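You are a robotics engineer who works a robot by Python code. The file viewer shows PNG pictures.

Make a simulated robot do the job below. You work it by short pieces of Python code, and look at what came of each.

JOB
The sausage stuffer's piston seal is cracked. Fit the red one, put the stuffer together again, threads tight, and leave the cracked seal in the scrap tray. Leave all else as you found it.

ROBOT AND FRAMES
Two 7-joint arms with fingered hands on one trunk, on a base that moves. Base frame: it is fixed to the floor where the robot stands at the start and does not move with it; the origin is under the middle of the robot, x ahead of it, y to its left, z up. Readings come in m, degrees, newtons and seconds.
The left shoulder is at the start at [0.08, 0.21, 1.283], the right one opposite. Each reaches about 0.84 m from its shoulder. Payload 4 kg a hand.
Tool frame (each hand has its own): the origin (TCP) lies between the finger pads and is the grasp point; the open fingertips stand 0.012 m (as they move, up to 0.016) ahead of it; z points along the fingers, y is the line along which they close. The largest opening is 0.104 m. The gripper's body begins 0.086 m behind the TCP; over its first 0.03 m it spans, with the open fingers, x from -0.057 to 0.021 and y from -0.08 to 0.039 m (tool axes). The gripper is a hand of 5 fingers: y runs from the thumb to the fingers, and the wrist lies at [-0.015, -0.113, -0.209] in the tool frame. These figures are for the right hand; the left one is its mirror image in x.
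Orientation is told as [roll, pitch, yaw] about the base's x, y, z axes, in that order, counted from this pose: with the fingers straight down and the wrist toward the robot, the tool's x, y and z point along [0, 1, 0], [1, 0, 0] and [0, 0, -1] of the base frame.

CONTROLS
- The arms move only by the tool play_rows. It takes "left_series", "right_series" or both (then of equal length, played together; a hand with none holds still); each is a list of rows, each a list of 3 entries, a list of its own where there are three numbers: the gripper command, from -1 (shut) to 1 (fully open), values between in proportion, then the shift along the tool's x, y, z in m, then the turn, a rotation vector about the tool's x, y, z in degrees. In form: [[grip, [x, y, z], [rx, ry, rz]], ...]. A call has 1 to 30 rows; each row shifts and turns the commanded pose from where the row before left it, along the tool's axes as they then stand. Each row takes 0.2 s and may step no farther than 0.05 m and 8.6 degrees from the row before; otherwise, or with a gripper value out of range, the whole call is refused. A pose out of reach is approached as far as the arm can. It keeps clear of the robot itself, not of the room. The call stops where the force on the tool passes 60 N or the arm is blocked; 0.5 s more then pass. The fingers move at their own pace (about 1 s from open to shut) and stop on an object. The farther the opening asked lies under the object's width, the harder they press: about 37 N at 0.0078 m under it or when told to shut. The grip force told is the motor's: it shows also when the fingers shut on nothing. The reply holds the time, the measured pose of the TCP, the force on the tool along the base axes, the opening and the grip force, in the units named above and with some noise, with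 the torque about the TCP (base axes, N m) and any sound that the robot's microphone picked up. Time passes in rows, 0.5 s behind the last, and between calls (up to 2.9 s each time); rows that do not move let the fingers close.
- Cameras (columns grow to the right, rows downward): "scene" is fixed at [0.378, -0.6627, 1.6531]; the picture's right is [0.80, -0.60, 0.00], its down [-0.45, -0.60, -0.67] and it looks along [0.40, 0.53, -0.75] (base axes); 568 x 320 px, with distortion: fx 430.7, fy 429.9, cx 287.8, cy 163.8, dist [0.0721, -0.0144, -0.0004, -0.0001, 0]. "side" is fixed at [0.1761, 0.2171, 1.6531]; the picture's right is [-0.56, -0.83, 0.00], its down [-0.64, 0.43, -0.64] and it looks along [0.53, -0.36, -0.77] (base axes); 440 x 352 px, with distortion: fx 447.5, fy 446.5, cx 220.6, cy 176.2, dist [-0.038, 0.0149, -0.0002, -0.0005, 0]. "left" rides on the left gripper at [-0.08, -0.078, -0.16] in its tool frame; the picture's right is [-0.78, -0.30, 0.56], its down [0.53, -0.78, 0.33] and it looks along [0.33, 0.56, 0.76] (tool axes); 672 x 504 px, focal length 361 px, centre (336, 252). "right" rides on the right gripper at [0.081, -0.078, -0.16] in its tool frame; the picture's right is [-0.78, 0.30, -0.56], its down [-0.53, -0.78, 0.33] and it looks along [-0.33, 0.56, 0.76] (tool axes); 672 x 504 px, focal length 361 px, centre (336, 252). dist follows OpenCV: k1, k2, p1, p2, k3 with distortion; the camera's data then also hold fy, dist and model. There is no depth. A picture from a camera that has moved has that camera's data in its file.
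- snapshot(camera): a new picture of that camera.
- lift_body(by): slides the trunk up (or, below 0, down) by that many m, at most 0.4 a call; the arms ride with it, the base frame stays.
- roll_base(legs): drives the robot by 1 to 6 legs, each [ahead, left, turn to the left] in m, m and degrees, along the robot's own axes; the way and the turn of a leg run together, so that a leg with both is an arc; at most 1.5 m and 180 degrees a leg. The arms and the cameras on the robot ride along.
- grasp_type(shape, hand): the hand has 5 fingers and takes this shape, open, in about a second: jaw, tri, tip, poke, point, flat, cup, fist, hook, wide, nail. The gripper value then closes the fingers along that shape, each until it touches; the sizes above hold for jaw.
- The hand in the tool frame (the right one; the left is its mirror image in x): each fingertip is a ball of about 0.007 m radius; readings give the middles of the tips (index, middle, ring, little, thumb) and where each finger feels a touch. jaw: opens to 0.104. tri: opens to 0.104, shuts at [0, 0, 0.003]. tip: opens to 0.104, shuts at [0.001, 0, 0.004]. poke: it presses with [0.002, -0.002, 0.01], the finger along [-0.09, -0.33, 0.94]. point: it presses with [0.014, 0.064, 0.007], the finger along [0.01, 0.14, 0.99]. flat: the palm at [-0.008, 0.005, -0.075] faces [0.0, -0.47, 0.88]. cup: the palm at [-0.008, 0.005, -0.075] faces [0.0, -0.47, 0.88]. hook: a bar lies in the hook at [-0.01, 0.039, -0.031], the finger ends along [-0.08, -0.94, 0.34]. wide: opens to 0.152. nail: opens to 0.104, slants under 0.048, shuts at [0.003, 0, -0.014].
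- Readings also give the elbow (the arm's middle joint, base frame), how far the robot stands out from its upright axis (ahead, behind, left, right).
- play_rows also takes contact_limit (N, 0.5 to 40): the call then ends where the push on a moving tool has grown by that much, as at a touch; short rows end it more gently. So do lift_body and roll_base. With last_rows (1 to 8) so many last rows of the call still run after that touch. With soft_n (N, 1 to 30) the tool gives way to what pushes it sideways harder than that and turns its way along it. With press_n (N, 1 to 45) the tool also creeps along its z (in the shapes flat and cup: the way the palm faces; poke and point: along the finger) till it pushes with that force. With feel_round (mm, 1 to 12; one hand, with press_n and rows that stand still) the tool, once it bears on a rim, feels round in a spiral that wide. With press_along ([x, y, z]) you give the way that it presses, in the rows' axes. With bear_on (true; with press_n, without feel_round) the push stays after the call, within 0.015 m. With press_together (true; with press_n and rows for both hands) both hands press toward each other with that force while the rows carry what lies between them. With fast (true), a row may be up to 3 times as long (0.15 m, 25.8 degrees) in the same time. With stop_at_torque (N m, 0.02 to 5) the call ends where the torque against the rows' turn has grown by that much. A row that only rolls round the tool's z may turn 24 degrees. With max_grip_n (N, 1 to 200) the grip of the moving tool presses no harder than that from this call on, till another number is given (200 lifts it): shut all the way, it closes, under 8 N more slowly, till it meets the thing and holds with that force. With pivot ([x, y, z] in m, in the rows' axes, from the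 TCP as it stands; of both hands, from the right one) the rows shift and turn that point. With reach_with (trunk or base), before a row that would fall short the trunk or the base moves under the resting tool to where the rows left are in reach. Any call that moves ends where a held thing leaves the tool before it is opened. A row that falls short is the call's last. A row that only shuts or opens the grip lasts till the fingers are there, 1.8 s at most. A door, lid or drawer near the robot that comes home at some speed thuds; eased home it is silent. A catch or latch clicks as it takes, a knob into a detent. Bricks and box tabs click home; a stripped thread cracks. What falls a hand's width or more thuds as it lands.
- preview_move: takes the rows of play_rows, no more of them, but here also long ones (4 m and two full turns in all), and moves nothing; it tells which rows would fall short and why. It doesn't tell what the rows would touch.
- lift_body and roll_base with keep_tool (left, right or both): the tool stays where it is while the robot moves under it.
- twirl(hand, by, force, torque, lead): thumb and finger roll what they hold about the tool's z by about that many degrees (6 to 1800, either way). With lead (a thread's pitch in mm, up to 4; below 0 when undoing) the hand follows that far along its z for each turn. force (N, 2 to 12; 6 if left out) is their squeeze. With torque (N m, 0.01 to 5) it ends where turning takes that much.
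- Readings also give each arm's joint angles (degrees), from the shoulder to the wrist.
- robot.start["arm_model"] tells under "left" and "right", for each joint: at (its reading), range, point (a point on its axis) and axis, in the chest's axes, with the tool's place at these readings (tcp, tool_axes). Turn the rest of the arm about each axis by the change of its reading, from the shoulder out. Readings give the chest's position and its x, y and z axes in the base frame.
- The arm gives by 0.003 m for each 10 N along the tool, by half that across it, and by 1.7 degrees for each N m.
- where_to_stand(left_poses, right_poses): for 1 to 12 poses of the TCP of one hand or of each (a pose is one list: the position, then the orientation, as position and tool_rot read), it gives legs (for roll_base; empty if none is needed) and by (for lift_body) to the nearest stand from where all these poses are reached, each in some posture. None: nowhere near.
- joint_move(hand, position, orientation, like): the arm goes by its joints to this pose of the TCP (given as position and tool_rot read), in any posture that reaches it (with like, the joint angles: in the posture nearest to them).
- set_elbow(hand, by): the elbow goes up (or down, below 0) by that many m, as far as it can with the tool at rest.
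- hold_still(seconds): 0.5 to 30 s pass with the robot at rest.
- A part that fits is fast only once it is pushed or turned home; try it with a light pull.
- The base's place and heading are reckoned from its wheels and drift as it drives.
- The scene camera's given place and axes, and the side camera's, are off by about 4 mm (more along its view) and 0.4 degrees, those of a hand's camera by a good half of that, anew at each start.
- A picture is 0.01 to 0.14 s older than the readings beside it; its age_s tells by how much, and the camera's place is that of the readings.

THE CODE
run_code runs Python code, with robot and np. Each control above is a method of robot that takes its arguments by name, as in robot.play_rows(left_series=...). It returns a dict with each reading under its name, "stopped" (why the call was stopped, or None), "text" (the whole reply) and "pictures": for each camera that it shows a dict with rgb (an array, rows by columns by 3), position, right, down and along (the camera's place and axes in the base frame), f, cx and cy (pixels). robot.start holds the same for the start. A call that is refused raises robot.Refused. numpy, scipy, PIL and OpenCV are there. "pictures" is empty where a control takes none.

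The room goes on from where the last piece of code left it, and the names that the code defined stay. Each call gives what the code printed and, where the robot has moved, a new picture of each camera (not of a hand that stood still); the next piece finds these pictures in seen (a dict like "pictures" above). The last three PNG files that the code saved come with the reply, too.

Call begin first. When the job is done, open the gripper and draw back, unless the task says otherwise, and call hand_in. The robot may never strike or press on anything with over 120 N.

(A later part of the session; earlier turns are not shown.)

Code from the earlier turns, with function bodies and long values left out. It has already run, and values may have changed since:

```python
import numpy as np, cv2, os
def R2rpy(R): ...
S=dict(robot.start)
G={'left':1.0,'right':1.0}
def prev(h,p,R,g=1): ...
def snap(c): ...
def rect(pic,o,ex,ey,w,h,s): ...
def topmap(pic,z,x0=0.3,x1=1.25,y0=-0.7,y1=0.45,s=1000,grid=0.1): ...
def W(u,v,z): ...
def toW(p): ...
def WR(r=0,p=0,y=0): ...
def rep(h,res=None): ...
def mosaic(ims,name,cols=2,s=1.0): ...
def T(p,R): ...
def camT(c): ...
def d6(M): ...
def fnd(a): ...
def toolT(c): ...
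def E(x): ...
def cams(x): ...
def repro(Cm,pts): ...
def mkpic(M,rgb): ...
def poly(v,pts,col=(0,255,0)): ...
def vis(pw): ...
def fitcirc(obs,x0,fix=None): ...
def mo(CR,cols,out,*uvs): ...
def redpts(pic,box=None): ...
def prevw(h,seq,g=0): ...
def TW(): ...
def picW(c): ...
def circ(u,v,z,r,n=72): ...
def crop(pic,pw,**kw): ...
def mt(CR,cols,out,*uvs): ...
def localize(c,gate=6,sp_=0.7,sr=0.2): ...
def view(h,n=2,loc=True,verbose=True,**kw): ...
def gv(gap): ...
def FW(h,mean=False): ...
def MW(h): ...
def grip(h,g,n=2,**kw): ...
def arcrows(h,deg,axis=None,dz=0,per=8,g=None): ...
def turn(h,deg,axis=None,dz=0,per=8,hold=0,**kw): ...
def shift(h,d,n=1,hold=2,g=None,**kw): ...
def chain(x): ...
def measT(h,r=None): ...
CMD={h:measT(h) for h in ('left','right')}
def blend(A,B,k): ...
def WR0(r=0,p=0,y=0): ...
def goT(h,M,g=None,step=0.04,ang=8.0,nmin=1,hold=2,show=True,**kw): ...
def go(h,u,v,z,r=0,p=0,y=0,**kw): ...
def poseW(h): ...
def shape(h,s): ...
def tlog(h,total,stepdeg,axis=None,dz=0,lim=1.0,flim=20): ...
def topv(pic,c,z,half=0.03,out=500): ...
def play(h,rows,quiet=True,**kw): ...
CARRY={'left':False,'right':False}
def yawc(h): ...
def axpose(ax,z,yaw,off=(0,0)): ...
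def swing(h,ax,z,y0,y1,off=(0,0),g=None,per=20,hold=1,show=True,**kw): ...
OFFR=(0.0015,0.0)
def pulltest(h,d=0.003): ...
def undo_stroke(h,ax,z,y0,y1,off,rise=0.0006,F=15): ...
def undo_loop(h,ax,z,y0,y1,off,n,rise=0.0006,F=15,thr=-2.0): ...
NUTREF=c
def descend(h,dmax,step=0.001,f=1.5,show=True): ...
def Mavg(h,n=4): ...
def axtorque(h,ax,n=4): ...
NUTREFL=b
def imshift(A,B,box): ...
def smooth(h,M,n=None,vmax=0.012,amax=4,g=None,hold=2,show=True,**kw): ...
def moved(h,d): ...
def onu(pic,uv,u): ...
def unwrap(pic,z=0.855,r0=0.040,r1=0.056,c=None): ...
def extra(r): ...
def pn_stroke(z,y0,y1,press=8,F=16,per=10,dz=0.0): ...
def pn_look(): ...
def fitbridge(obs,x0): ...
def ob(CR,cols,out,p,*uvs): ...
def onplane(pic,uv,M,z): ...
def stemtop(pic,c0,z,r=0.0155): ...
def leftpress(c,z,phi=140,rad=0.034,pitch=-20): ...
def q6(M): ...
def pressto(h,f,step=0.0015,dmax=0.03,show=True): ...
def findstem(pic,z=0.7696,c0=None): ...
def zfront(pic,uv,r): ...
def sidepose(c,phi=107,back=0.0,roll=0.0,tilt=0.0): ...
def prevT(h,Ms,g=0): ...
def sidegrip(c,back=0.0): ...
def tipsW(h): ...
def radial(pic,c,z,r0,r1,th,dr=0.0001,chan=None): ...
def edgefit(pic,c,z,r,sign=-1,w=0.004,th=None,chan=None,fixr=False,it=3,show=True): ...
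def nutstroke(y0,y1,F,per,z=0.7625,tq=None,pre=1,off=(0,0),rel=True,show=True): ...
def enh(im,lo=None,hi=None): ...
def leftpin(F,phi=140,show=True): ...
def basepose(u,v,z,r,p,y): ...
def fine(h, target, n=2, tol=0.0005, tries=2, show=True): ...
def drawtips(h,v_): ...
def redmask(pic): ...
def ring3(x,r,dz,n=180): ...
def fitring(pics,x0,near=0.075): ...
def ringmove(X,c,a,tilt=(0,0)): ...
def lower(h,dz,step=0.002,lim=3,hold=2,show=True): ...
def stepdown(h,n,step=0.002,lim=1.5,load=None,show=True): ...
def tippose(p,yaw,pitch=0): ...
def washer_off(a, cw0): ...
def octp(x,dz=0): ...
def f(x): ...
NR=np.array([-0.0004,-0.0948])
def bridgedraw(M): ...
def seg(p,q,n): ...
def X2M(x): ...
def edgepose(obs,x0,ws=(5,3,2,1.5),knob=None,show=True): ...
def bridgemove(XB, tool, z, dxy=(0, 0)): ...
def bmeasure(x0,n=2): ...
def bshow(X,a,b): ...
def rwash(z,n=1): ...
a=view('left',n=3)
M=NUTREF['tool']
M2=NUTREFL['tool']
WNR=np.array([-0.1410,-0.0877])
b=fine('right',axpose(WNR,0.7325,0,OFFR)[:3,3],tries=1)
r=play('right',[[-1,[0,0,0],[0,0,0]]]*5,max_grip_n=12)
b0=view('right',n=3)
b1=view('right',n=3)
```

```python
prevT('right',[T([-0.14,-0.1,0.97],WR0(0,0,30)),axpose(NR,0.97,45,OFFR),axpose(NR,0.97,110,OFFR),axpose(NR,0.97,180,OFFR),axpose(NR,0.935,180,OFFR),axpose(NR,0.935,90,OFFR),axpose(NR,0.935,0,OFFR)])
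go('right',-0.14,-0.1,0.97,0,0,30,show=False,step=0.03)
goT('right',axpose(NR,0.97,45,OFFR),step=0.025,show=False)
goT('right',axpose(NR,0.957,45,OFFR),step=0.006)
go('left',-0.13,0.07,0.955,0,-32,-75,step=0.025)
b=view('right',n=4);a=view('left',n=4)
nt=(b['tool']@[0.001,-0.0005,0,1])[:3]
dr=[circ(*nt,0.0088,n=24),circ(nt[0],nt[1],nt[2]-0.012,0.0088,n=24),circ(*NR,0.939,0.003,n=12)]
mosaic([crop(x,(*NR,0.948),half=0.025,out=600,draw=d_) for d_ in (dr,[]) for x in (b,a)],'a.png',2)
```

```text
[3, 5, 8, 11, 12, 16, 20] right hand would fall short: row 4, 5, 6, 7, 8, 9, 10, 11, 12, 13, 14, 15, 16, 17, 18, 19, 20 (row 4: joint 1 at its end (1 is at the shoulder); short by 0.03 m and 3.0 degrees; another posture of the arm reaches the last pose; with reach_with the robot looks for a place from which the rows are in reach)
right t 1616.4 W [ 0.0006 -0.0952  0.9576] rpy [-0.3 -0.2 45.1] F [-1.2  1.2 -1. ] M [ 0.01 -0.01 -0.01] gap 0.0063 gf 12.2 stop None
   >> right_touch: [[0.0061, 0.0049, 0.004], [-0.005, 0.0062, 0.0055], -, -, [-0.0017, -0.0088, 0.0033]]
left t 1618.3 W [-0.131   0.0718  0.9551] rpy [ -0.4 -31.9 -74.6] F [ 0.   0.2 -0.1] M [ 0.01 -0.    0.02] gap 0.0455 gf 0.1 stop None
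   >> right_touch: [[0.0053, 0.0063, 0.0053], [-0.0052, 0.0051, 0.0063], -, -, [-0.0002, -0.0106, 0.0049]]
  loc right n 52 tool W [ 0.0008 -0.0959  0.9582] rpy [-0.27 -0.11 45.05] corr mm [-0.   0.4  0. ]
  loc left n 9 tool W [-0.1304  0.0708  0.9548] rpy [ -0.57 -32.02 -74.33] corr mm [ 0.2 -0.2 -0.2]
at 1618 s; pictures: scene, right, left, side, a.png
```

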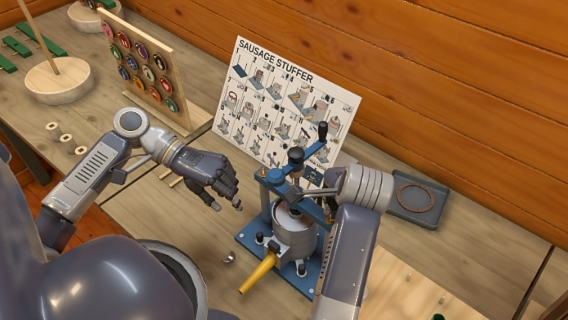

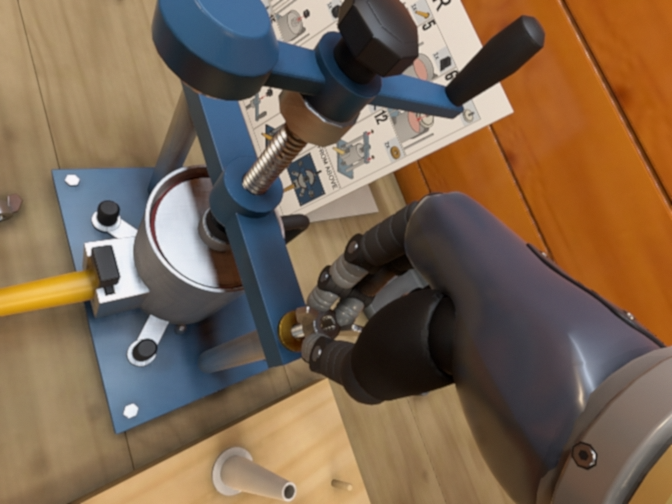

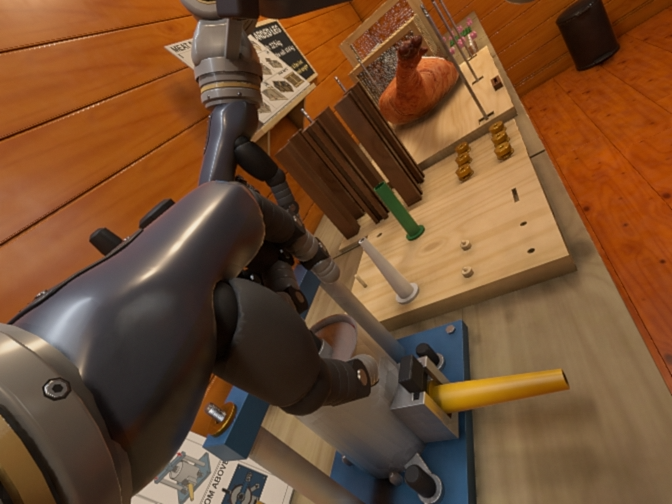

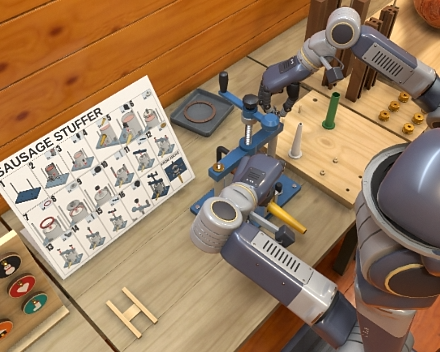

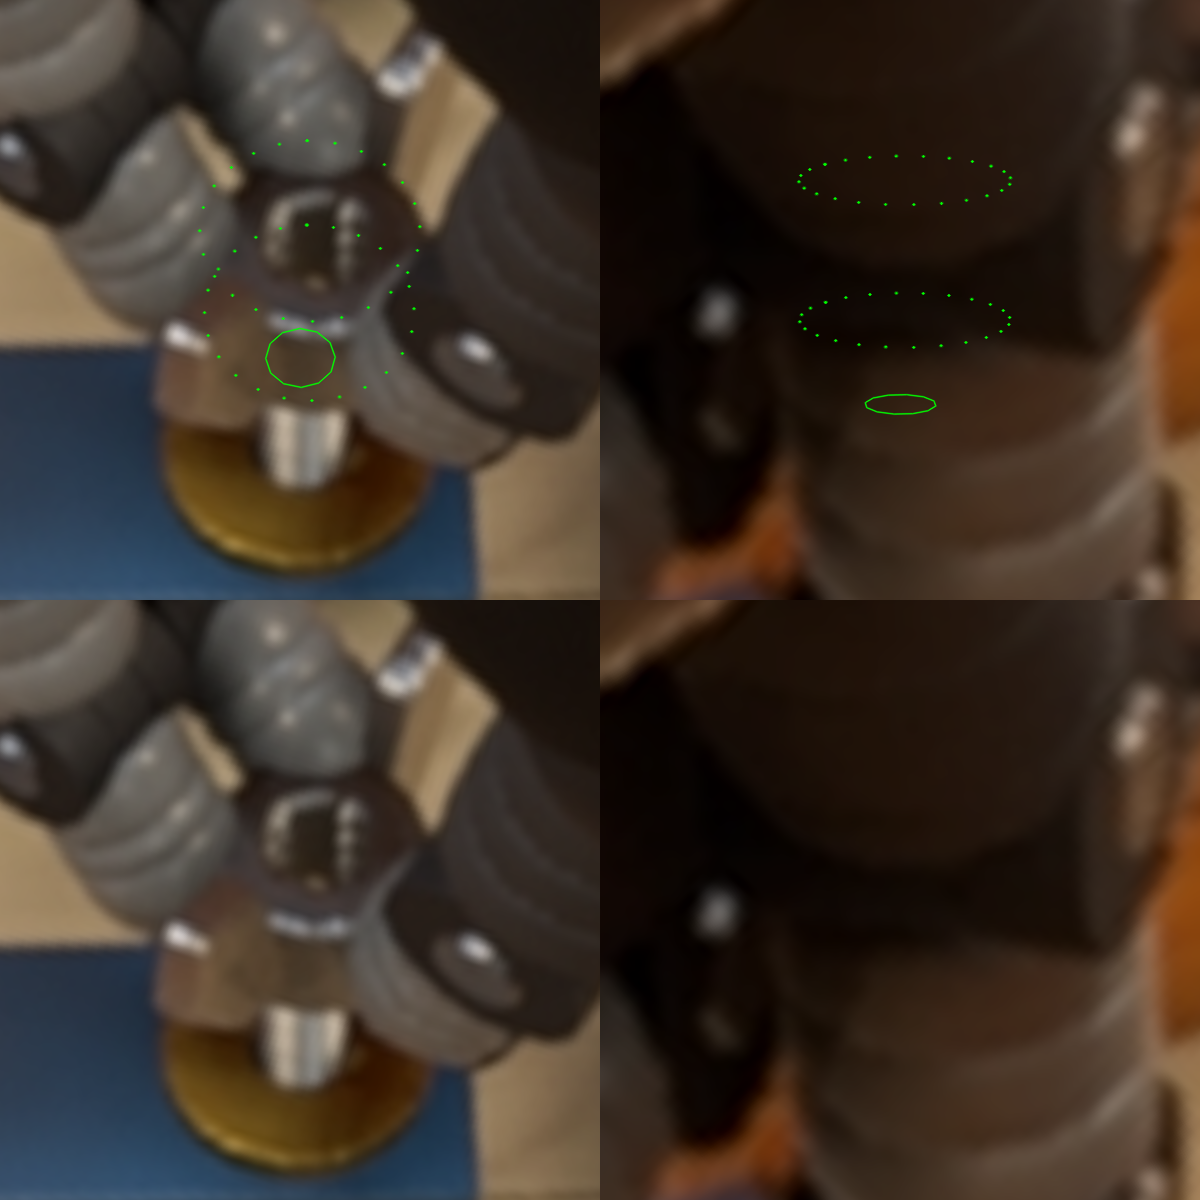

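```python
print(S['right_joint angles'],toW(np.array(S['right_elbow'])))
prevT('right',[axpose(NR,0.957,y_,OFFR) for y_ in (90,135,180,135,90,45,0,-15)])
prevw('left',[(-0.15,0.10,0.955,0,-22,-32)])
```

```text
[43.1, 34.4, -56.7, 98.2, 44.6, -80.2, -20.4] [-0.3112 -0.2977  1.0248]
[2, 4, 6, 8, 10, 12, 14, 15] every row is in reach
[1] every row is in reach
left fingertips at the last pose, as now bent (base frame): [[0.582, -0.161, 0.962], [0.539, -0.136, 0.997], [0.538, -0.118, 1.002], [0.538, -0.107, 1.009], [0.529, -0.142, 0.94]]
at 1618 s; pictures: scene, side
```

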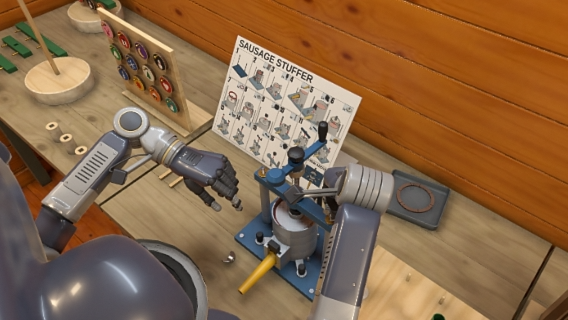

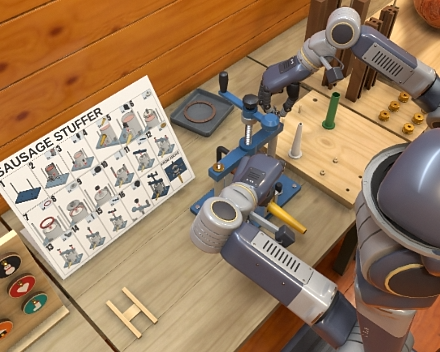

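```python
go('left',-0.15,0.10,0.955,0,-22,-32,step=0.02,show=False)
b=view('right',n=4);a=view('left',n=4)
nt=(b['tool']@[0.001,-0.0005,0,1])[:3]
dr=[circ(*nt,0.0088,n=24),circ(nt[0],nt[1],nt[2]-0.012,0.0088,n=24),circ(*NR,0.939,0.003,n=12)]
mosaic([crop(a,(*NR,0.948),half=0.03,out=600,draw=d_) for d_ in (dr,[])],'a.png',2)
```

```text
loc right n 55 tool W [ 0.001  -0.0963  0.9579] rpy [-0.25 -0.09 45.05] corr mm [-0.2  0.4 -0. ]
  loc left n 20 tool W [-0.1501  0.1002  0.9539] rpy [ -0.27 -22.09 -31.78] corr mm [ 0.8  0.6 -0.2]
at 1620 s; pictures: scene, left, side, a.png
```

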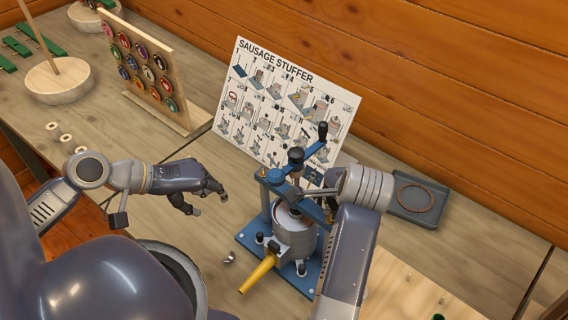

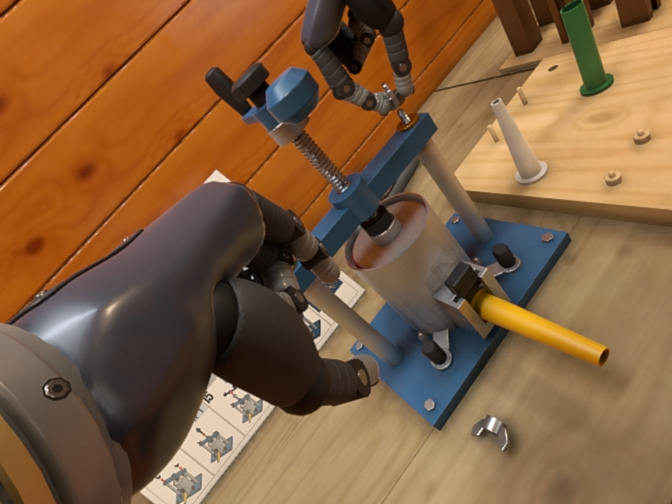

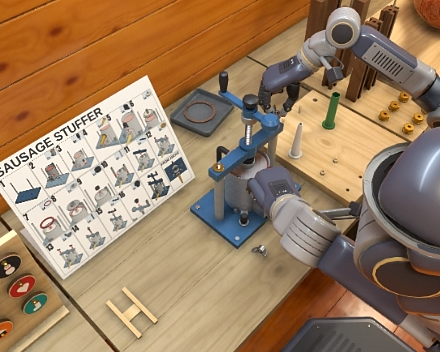

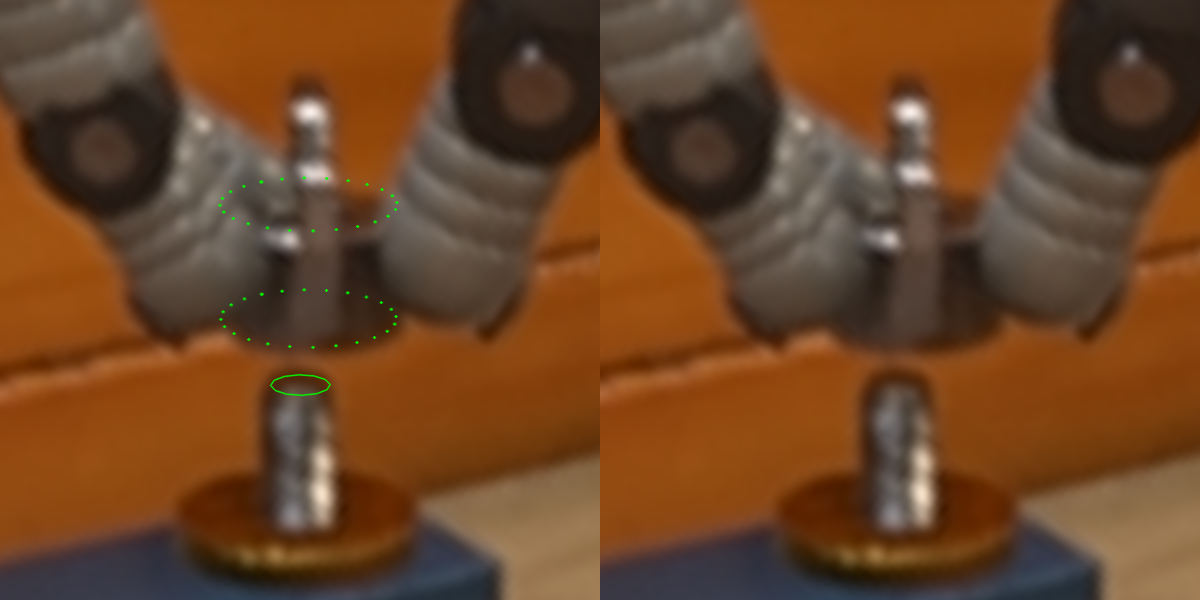

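```python
OFN=(0.0012,-0.0012)
swing('right',NR,0.957,45,180,OFN,per=8)
b=fine('right',axpose(NR,0.956,180,OFN)[:3,3],tol=0.0004,tries=3)
a=view('left',n=3,verbose=False)
nt=(b['tool']@[OFN[0],OFN[1],0.0005,1])[:3]
dr=[circ(*nt,0.0088,n=24),circ(*NR,0.939,0.003,n=12),circ(*NR,0.9247,0.0125,n=24)]
mosaic([crop(x,(*NR,0.945),half=0.025,out=600,draw=dr) for x in (b,a)],'a.png',2)
```

```text
right t 1624.3 W [-0.0032 -0.0928  0.9575] rpy [ -0.1  -0.3 179.8] F [ 0.2 -0.5 -0.2] M [ 0.03 -0.01  0.01] gap 0.0063 gf 12.1 stop None
   >> right_touch: [[0.0068, 0.0045, 0.0036], [-0.0051, 0.0043, 0.0053], -, -, [-0.0012, -0.0102, 0.0039]]
  fine err mm [ 1.4 -0.9 -2.3] rpy [  -0.22   -0.32 -179.99]
  fine err mm [-0.9 -0.9  0.6] rpy [ -0.15  -0.31 179.8 ]
  fine err mm [ 0.7  1.2 -0.8] rpy [ -0.03  -0.35 179.77]
  fine err mm [-0.4 -0.   0.2] rpy [ -0.19  -0.26 179.75]
at 1626 s; pictures: scene, right, side, a.png
```

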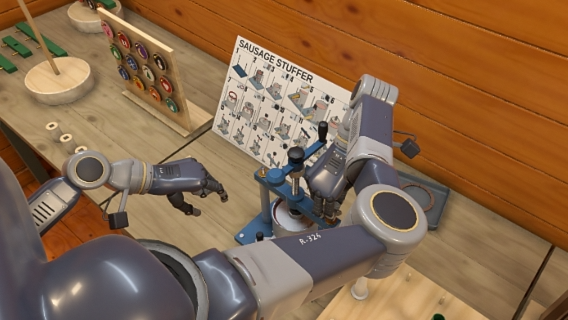

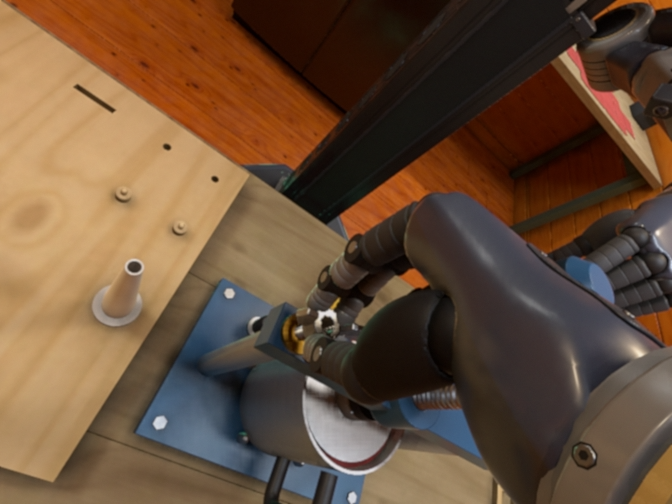

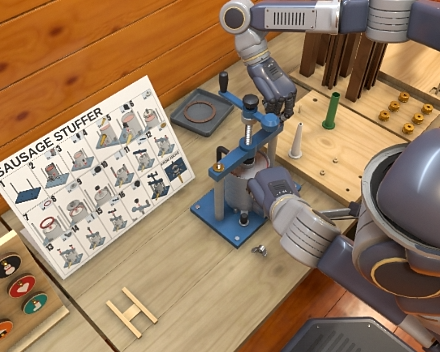

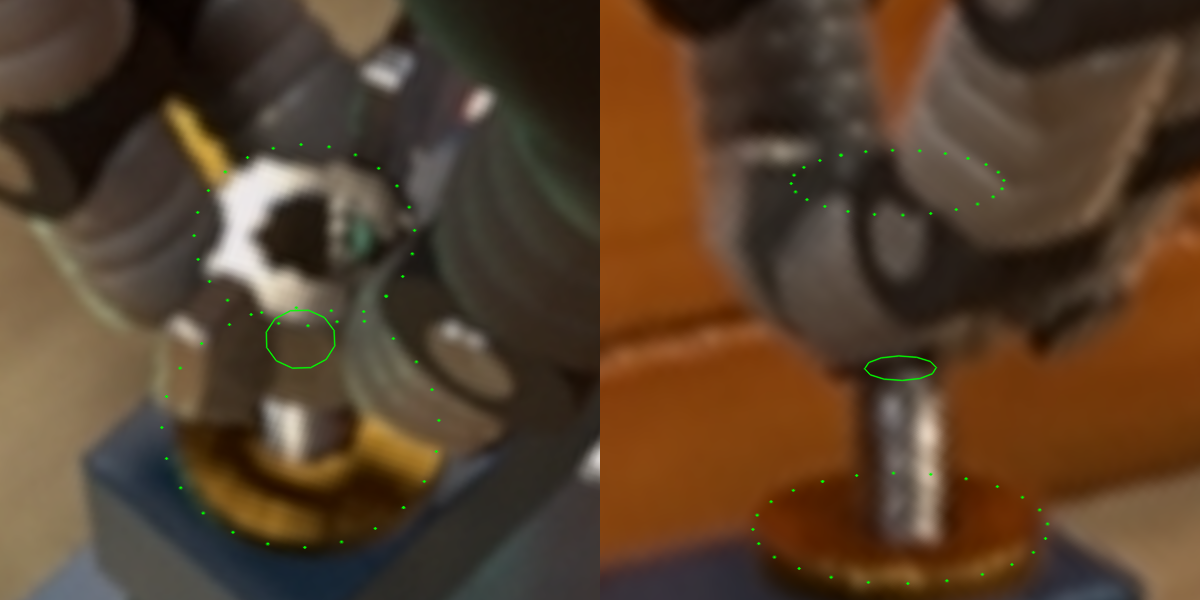

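```python
CARRY['right']=False
hit=stepdown('right',16,step=0.001,lim=2.5)
b=view('right',n=2);a=view('left',n=2,verbose=False)
mosaic([crop(x,(*NR,0.938),half=0.025,out=600) for x in (b,a)],'a.png',2)
```

```text
cmd 0.9542 meas [-0.0016 -0.094   0.9552] [-0.1 -0.1 -0.4] [-0.03 -0.03  0.01]  
cmd 0.9532 meas [-0.0021 -0.0943  0.9531] [-0.1  0.3 -0.2] [-0.01  0.    0.04]  
cmd 0.9522 meas [-0.0016 -0.0925  0.9521] [-0.2 -0.3 -0.4] [0.   0.   0.01]  
cmd 0.9512 meas [-0.0024 -0.0939  0.9509] [ 0.6 -0.5 -0.1] [ 0.03 -0.03  0.01]  
cmd 0.9502 meas [-0.0024 -0.0936  0.9509] [ 0.   0.2 -0.7] [ 0.01 -0.02 -0.02]  
cmd 0.9492 meas [-0.0017 -0.0942  0.949 ] [ 0.2 -0.2 -0.2] [-0.02 -0.04  0.  ]  
cmd 0.9482 meas [-0.0028 -0.0934  0.9488] [ 0.8 -0.2 -0.1] [ 0.06 -0.02  0.01]  
cmd 0.9472 meas [-0.0016 -0.0939  0.9476] [-0.1  0.1 -0.7] [ 0.02 -0.04 -0.03]  
cmd 0.9462 meas [-0.0014 -0.0934  0.9457] [ 0.2  0.1 -0. ] [-0.02  0.04  0.04]  
cmd 0.9452 meas [-0.0022 -0.0943  0.9453] [ 0.7 -0.2 -0.4] [-0.03  0.02  0.01]  
cmd 0.9442 meas [-0.0003 -0.0936  0.9443] [ 0.2 -0.1 -0.5] [ 0.01  0.03 -0.02]  
cmd 0.9432 meas [ 0.0001 -0.0946  0.9444] [ 0.9  0.2 -0.6] [ 0.    0.   -0.02]  
cmd 0.9422 meas [-0.     -0.0946  0.9442] [0.8 0.  1.4] [ 0.06 -0.   -0.01]  
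cmd 0.9412 meas [-0.0002 -0.0947  0.9439] [1.2 0.1 3.4] [ 0.04  0.02 -0.02]  
  loc right n 7 tool W [-0.0004 -0.0944  0.9441] rpy [ -0.1   -0.37 179.78] corr mm [0. 0. 0.]
at 1638 s; pictures: scene, right, side, a.png
```

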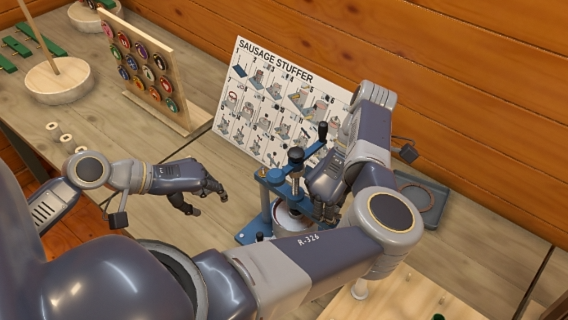

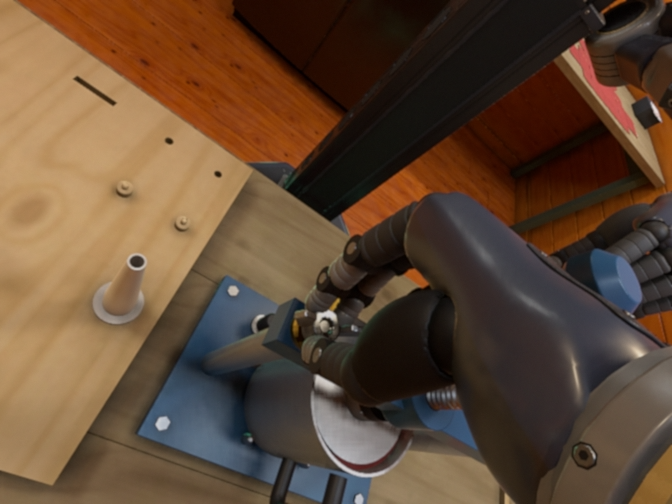

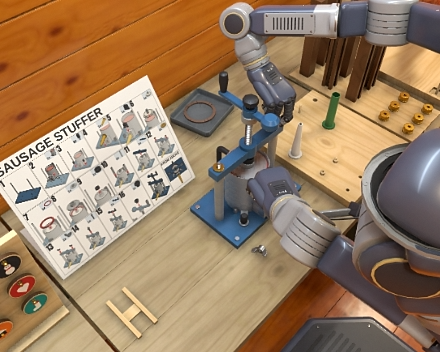

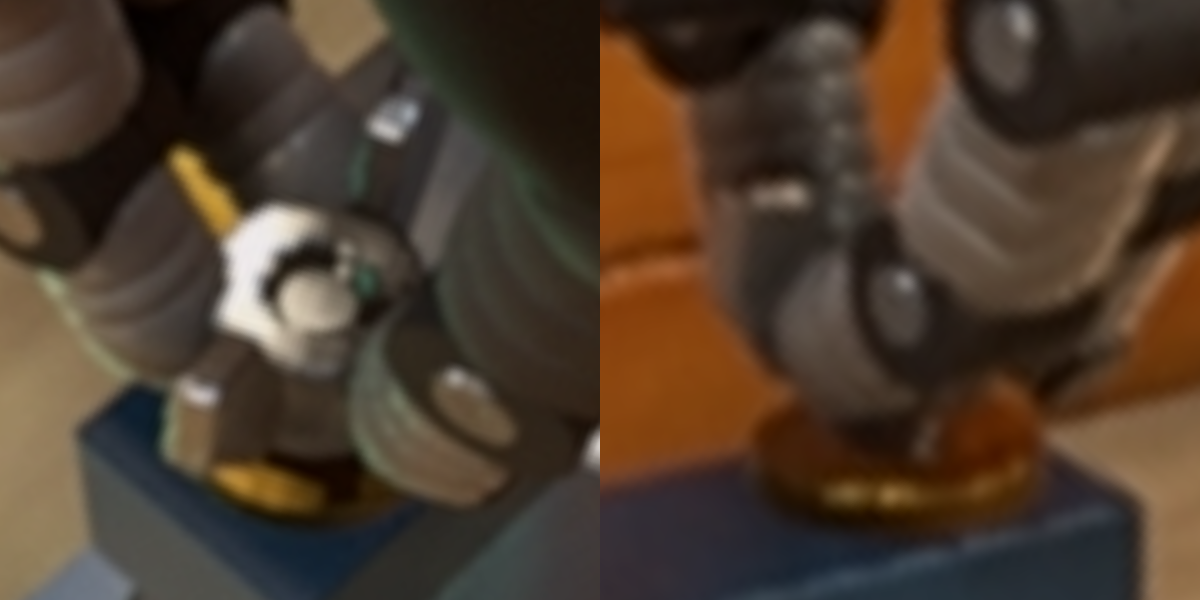

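```python
rep('right');print(CMD['right'][:3,3],yawc('right'),G, OFN)
a=view('right');b=view('left');s=picW(snap('side'));sc=picW(snap('scene'))
mosaic([crop(a,(NR[0],NR[1],0.94),half=0.035,out=450,draw=[circ(*NR,0.9247,0.0088)]),crop(b,(NR[0],NR[1],0.94),half=0.04,out=450),crop(s,(NR[0],NR[1],0.94),half=0.06,out=450),crop(sc,(NR[0],NR[1],0.94),half=0.06,out=450)],'a.png',2)
```

```text
right t 1638.4 W [-0.0002 -0.0947  0.9439] rpy [  0.   -0.3 179.8] F [ 0.5 -0.8  3.4] M [ 0.04  0.02 -0.02] gap 0.0064 gf 12.5 stop None
[-0.0014 -0.0938  0.9412] 179.80541265513847 {'left': -0.11538461538461531, 'right': -1} (0.0012, -0.0012)
  loc right n 6 tool W [-0.0004 -0.0944  0.9441] rpy [ -0.1   -0.37 179.78] corr mm [0. 0. 0.]
  loc left n 21 tool W [-0.1502  0.1003  0.9534] rpy [ -0.24 -22.12 -31.89] corr mm [ 1.   0.1 -0.4]
at 1638 s; pictures: a.png
```

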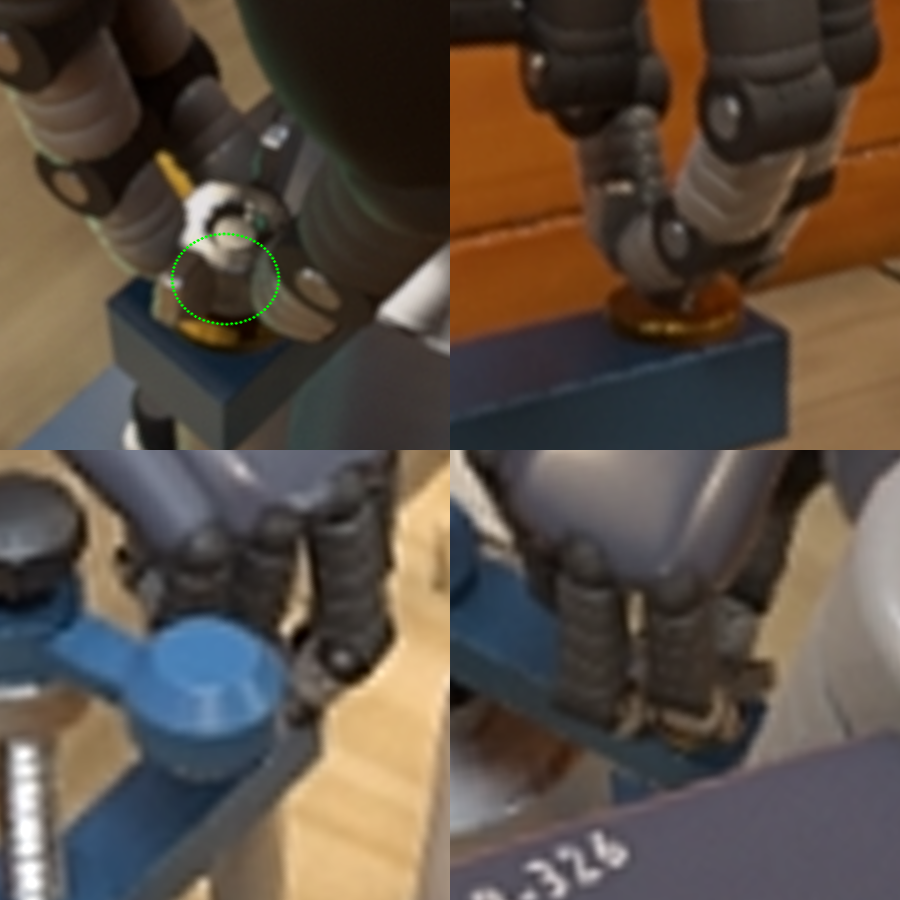

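```python
z=0.9412
for y0,y1 in [(180,120),(120,60),(60,0)]:
    z-=0.0002
    r=swing('right',NR,z,y0,y1,OFN,per=10,hold=3)
    print('   Fmean',FW('right',True).round(1),'axT',axtorque('right',NR)[0].round(3))
    if r['stopped'] or np.linalg.norm(FW('right',True))>9: break
a=view('right');b=view('left')
mosaic([crop(a,(NR[0],NR[1],0.94),half=0.035,out=450,draw=[circ(*NR,0.9247,0.0088)]),crop(b,(NR[0],NR[1],0.94),half=0.04,out=450)],'a.png',2)
```

```text
right t 1640.7 W [-0.0017 -0.0922  0.9422] rpy [ -0.1   0.3 119.9] F [0.5 0.7 3.3] M [0.02 0.03 0.03] gap 0.0058 gf 12.3 stop None
   >> right_touch: [[0.0062, 0.0054, 0.0038], [-0.0062, 0.0052, 0.0079], -, -, [-0.0012, -0.0099, 0.0024]]
   Fmean [-0.1 -0.4  2.4] axT 0.022
right t 1644.6 W [ 0.0009 -0.0923  0.9426] rpy [-0.3 -0.3 60.1] F [1.6 0.9 2.9] M [ 0.01 -0.03  0.01] gap 0.0058 gf 12.2 stop None
   >> right_touch: [[0.0055, 0.0055, 0.0044], [-0.0059, 0.0049, 0.0082], -, -, [-0.0001, -0.0106, 0.0037]]
   Fmean [ 0.9 -0.2  3.6] axT 0.021
right t 1648.5 W [ 0.0013 -0.0951  0.9423] rpy [-0.1 -0.4  0.1] F [0.7 1.  3.4] M [-0.02 -0.06  0.04] gap 0.0056 gf 12.2 stop None
   >> right_touch: [[0.006, 0.005, 0.0042], [-0.0057, 0.0049, 0.0079], -, -, [0.0003, -0.0098, 0.0039]]
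   Fmean [1.2 0.1 2.7] axT 0.04
  loc right n 12 tool W [ 0.0017 -0.095   0.9428] rpy [-0.21 -0.45  0.13] corr mm [ 0.3 -0.1  0.2]
  loc left n 17 tool W [-0.1497  0.1004  0.9535] rpy [ -0.24 -22.04 -31.91] corr mm [ 0.4  0.4 -0.5]
at 1651 s; pictures: scene, right, side, a.png
```

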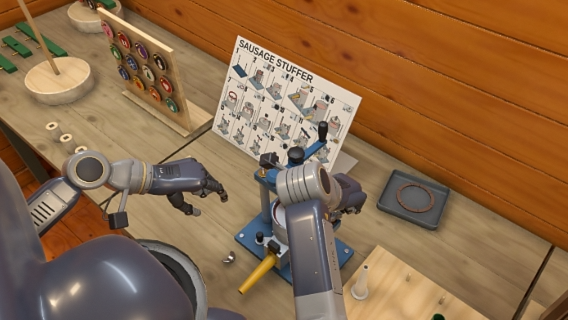

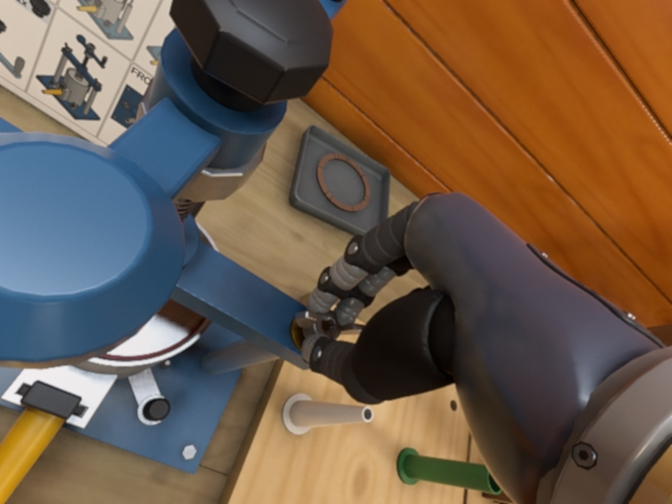

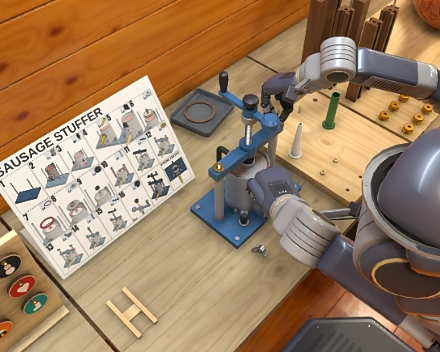

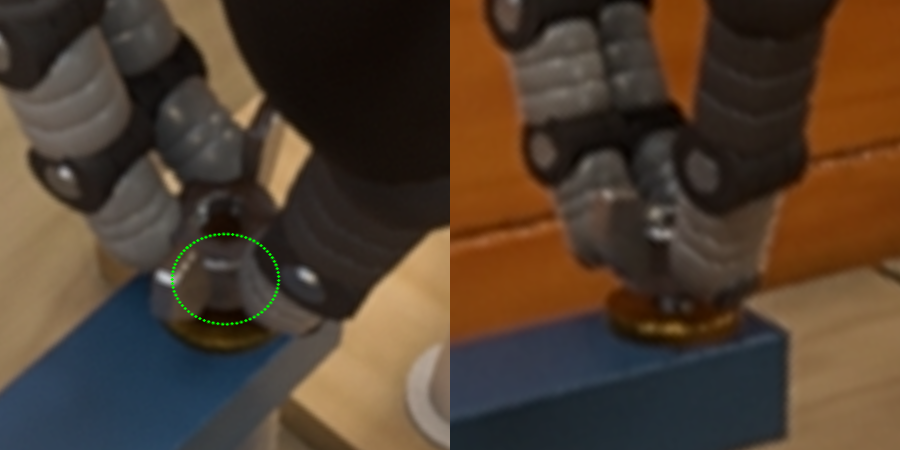

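```python
f=pulltest('right',0.002)
f=pulltest('right',0.002)
print(CMD['right'][:3,3])
```

```text
pull 0.002 Fmean [ 1.6  1.5 -0.1] z 0.9423 -> 0.9426 gap 0.005 
  pull 0.002 Fmean [ 1.6  1.1 -4.7] z 0.9426 -> 0.9445 gap 0.0037 
[ 0.0008 -0.096   0.9446]
at 1653 s; pictures: scene, side
```

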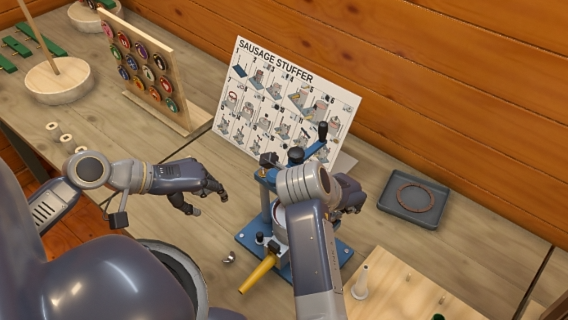

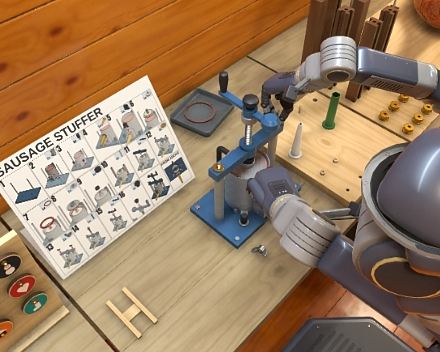

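```python
def tight_loop(h,ax,z,y0,y1,off,n,drop=0.000625,F=15,tq=0.15,gap=0.052):
    IM=[];stop=False
    for k in range(n):
        play(h,[[gv(gap),[0,0,0],[0,0,0]]]*2)
        swing(h,ax,z,yawc(h) if abs(yawc(h)-y1)<90 else y1,y0,off,show=False)
        a=view(h,verbose=False);IM+=[crop(a,(ax[0],ax[1],0.937),half=0.025,out=400,draw=[circ(*ax,z-0.0005,0.0088)]),topv(a,ax,z+0.005,out=400)]
        play(h,[[-1,[0,0,0],[0,0,0]]]*3,max_grip_n=F)
        print('  gripped F',FW(h).round(1),'gap',S[h+'_finger_gap'])
        r=swing(h,ax,z-drop,y0,y1,off,per=12,show=False,hold=2,stop_at_torque=tq);z-=drop
        print('stroke',k,'z',round(z,4),'meas',measT(h)[:3,3].round(4),'yaw',round(R2rpy(measT(h)[:3,:3])[2],1),'F',FW(h).round(1),'Mz',MW(h)[2].round(2),S['stopped'] or '',[l for l in r['text'].split('\n') if 'heard' in l] or '')
        if r['stopped']: stop=True;break
    mosaic(IM[::2]+IM[1::2],'a.png',len(IM)//2)
    return z,k+1,stop
shift('right',[0,0,-0.002],1,2)
zR,k,st=tight_loop('right',NR,0.9422,180,0,OFFR,2);print(zR,k,st)
```

```text
right t 1653.5 W [ 0.0012 -0.0947  0.943 ] rpy [-0.2 -0.4  0.2] F [ 1.6  2.  -0.9] M [ 0.02 -0.    0.04] gap 0.005 gf 11.7 stop None
   >> right_touch: [[0.0063, 0.0041, 0.0039], [-0.0086, 0.005, 0.0046], -, -, [-0.0009, -0.0096, 0.0035]]
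  gripped F [-0.6 -1.7 -0.5] gap 0.0087
stroke 0 z 0.9416 meas [-0.0008 -0.0959  0.9427] yaw 0.0 F [2.  4.  0.9] Mz 0.05  
  gripped F [ 0.4 -1.   0.5] gap 0.0083
stroke 1 z 0.941 meas [-0.0002 -0.096   0.9418] yaw 0.0 F [0.8 0.4 0. ] Mz -0.01  
0.9409500000000001 2 False
at 1676 s; pictures: scene, side, a.png
```

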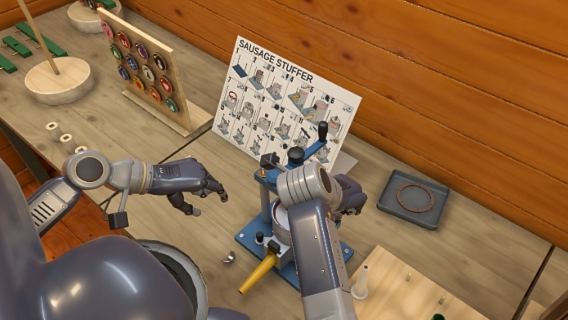

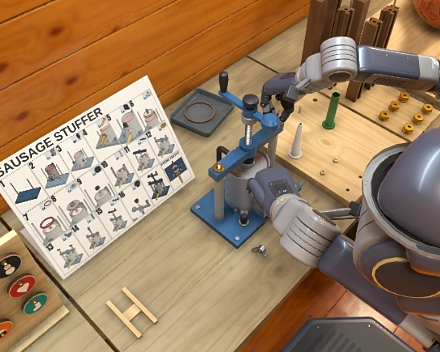

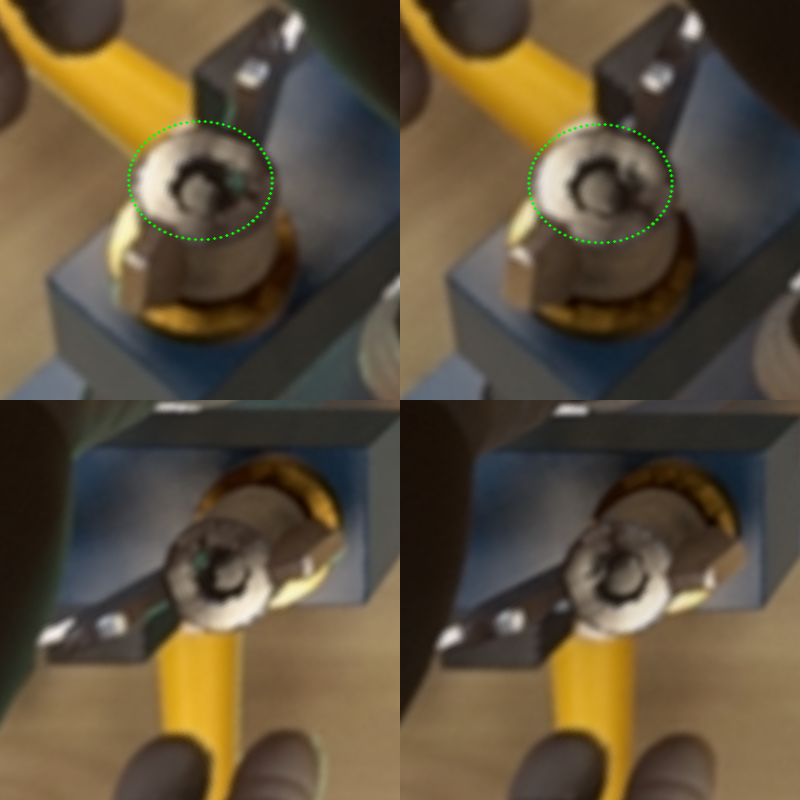

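```python
zR,k,st=tight_loop('right',NR,zR,180,0,OFFR,4);print(zR,k,st)
```

```text
gripped F [ 0.2 -1.9  0.9] gap 0.0116
stroke 0 z 0.9403 meas [ 0.0007 -0.0954  0.9417] yaw -0.1 F [-1.4 -0.6 -0.4] Mz 0.01  
  gripped F [-1.6 -0.5  0.5] gap 0.0084
stroke 1 z 0.9397 meas [ 0.0002 -0.0952  0.9411] yaw 0.1 F [0.4 1.4 1.3] Mz 0.0  
  gripped F [-1.4 -0.3  0.2] gap 0.009
stroke 2 z 0.9391 meas [ 0.001  -0.097   0.9399] yaw -0.5 F [-0.7 -5.3 -0.3] Mz 0.04  
   (rebased by [-2.3 -1.5  1.7  0.1  0.2  0. ] )
  gripped F [1.3 0.1 0. ] gap 0.0083
stroke 3 z 0.9385 meas [-0.0013 -0.0983  0.9374] yaw -0.3 F [-1.4 -3.  -1. ] Mz 0.08  
0.9384500000000001 4 False
at 1718 s; pictures: scene, right, side, a.png
```

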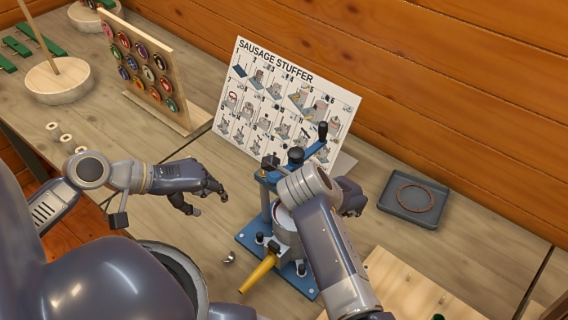

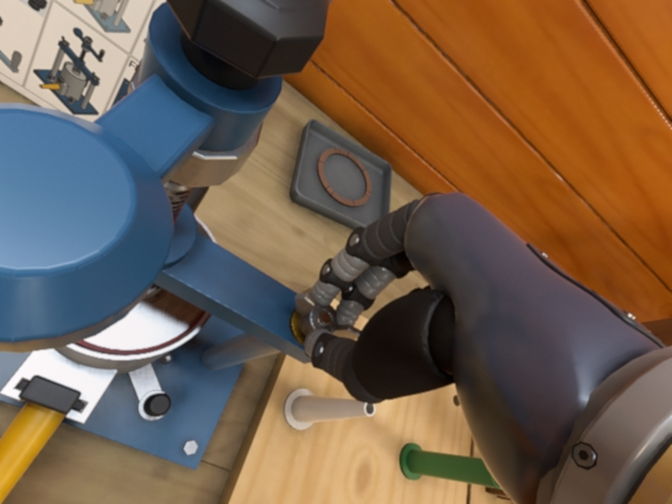

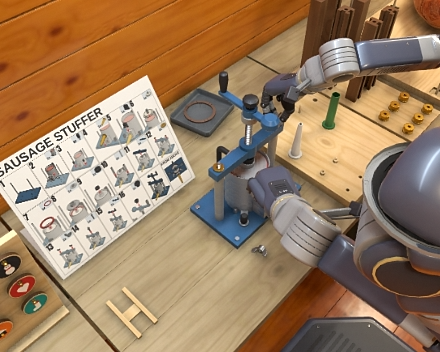

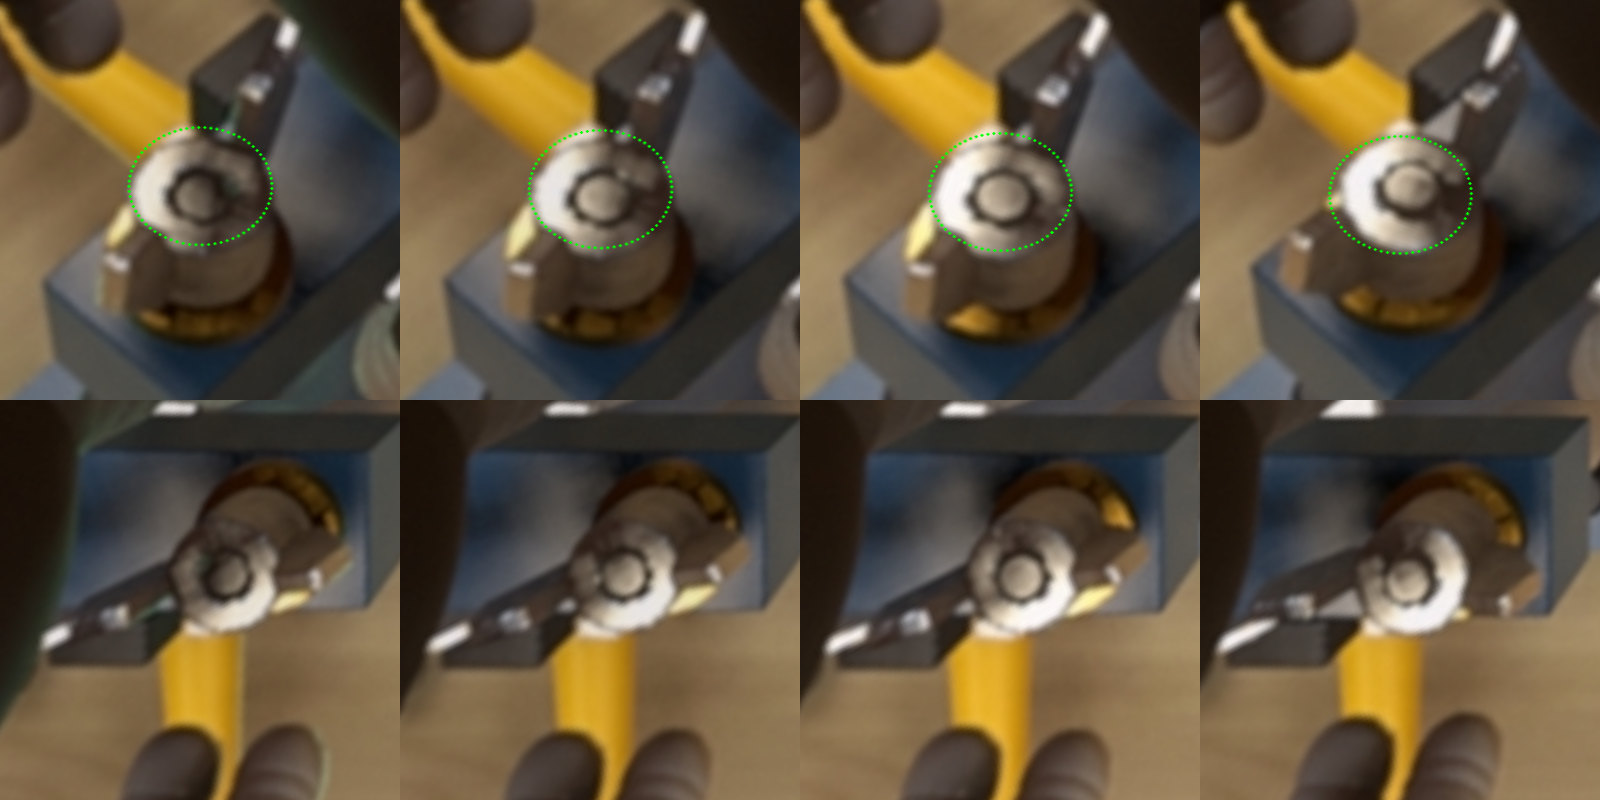

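```python
h='right'
print(S['right_joints'] if 'right_joints' in S else [k for k in S.keys()])
play(h,[[gv(0.052),[0,0,0],[0,0,0]]]*2)
swing(h,NR,zR,0,90,OFFR)
b=view('left')
swing(h,NR,zR,90,180,OFFR)
a=view(h)
mosaic([crop(a,(NR[0],NR[1],0.937),half=0.025,out=450,draw=[circ(*NR,0.937,0.0088)]),topv(a,NR,0.945,out=450),crop(b,(NR[0],NR[1],0.933),half=0.03,out=450,draw=[circ(*NR,0.937,0.0088)])],'a.png',3)
```

```text
['stopped', 'text', 'time_s', 'left_position', 'left_tool_rot', 'left_wrist_force', 'left_moment', 'left_finger_gap', 'left_gripper_force', 'left_shape', 'left_fingertips', 'left_joint angles', 'left_elbow', 'right_position', 'right_tool_rot', 'right_wrist_force', 'right_moment', 'right_finger_gap', 'right_gripper_force', 'right_shape', 'right_fingertips', 'right_joint angles', 'right_elbow', 'trunk travel left (down, up)', 'robot x, y, heading', 'stands out', 'chest position', 'chest axes', 'pictures', 'arm_model', "left joints allow a turn about the tool's z of", 'left_mean force', 'right_mean force', "right joints allow a turn about the tool's z of", 'right_touch', 'left_touch', 'right hand out of reach, approached as far as the arm can', 'stopped in row 5 (left hand)', 'left hand out of reach, approached as far as the arm can', 'stopped in row 6 (right hand)', 'stopped in row 1 (left hand)', 'stopped in row 5 (right hand)', 'heard', 'stopped in row 8 (left hand)']
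right t 1721.9 W [ 0.0011 -0.0956  0.9409] rpy [ 0.1 -0.4 89.6] F [-0.6  0.9  1.1] M [-0.01 -0.01 -0.03] gap 0.0525 gf 0.0 stop None
  loc left n 20 tool W [-0.1496  0.0992  0.9541] rpy [ -0.11 -21.93 -31.93] corr mm [ 0.1  0.8 -0.1]
right t 1723.5 W [-0.0003 -0.0912  0.939 ] rpy [  -0.1    0.  -179.8] F [ 0.6 -0.2  0. ] M [-0.   -0.01 -0.01] gap 0.0525 gf 0.0 stop None
  loc right n 6 tool W [ 0.0001 -0.092   0.9398] rpy [  -0.01   -0.11 -179.87] corr mm [0. 0. 0.]
at 1723 s; pictures: scene, right, side, a.png
```

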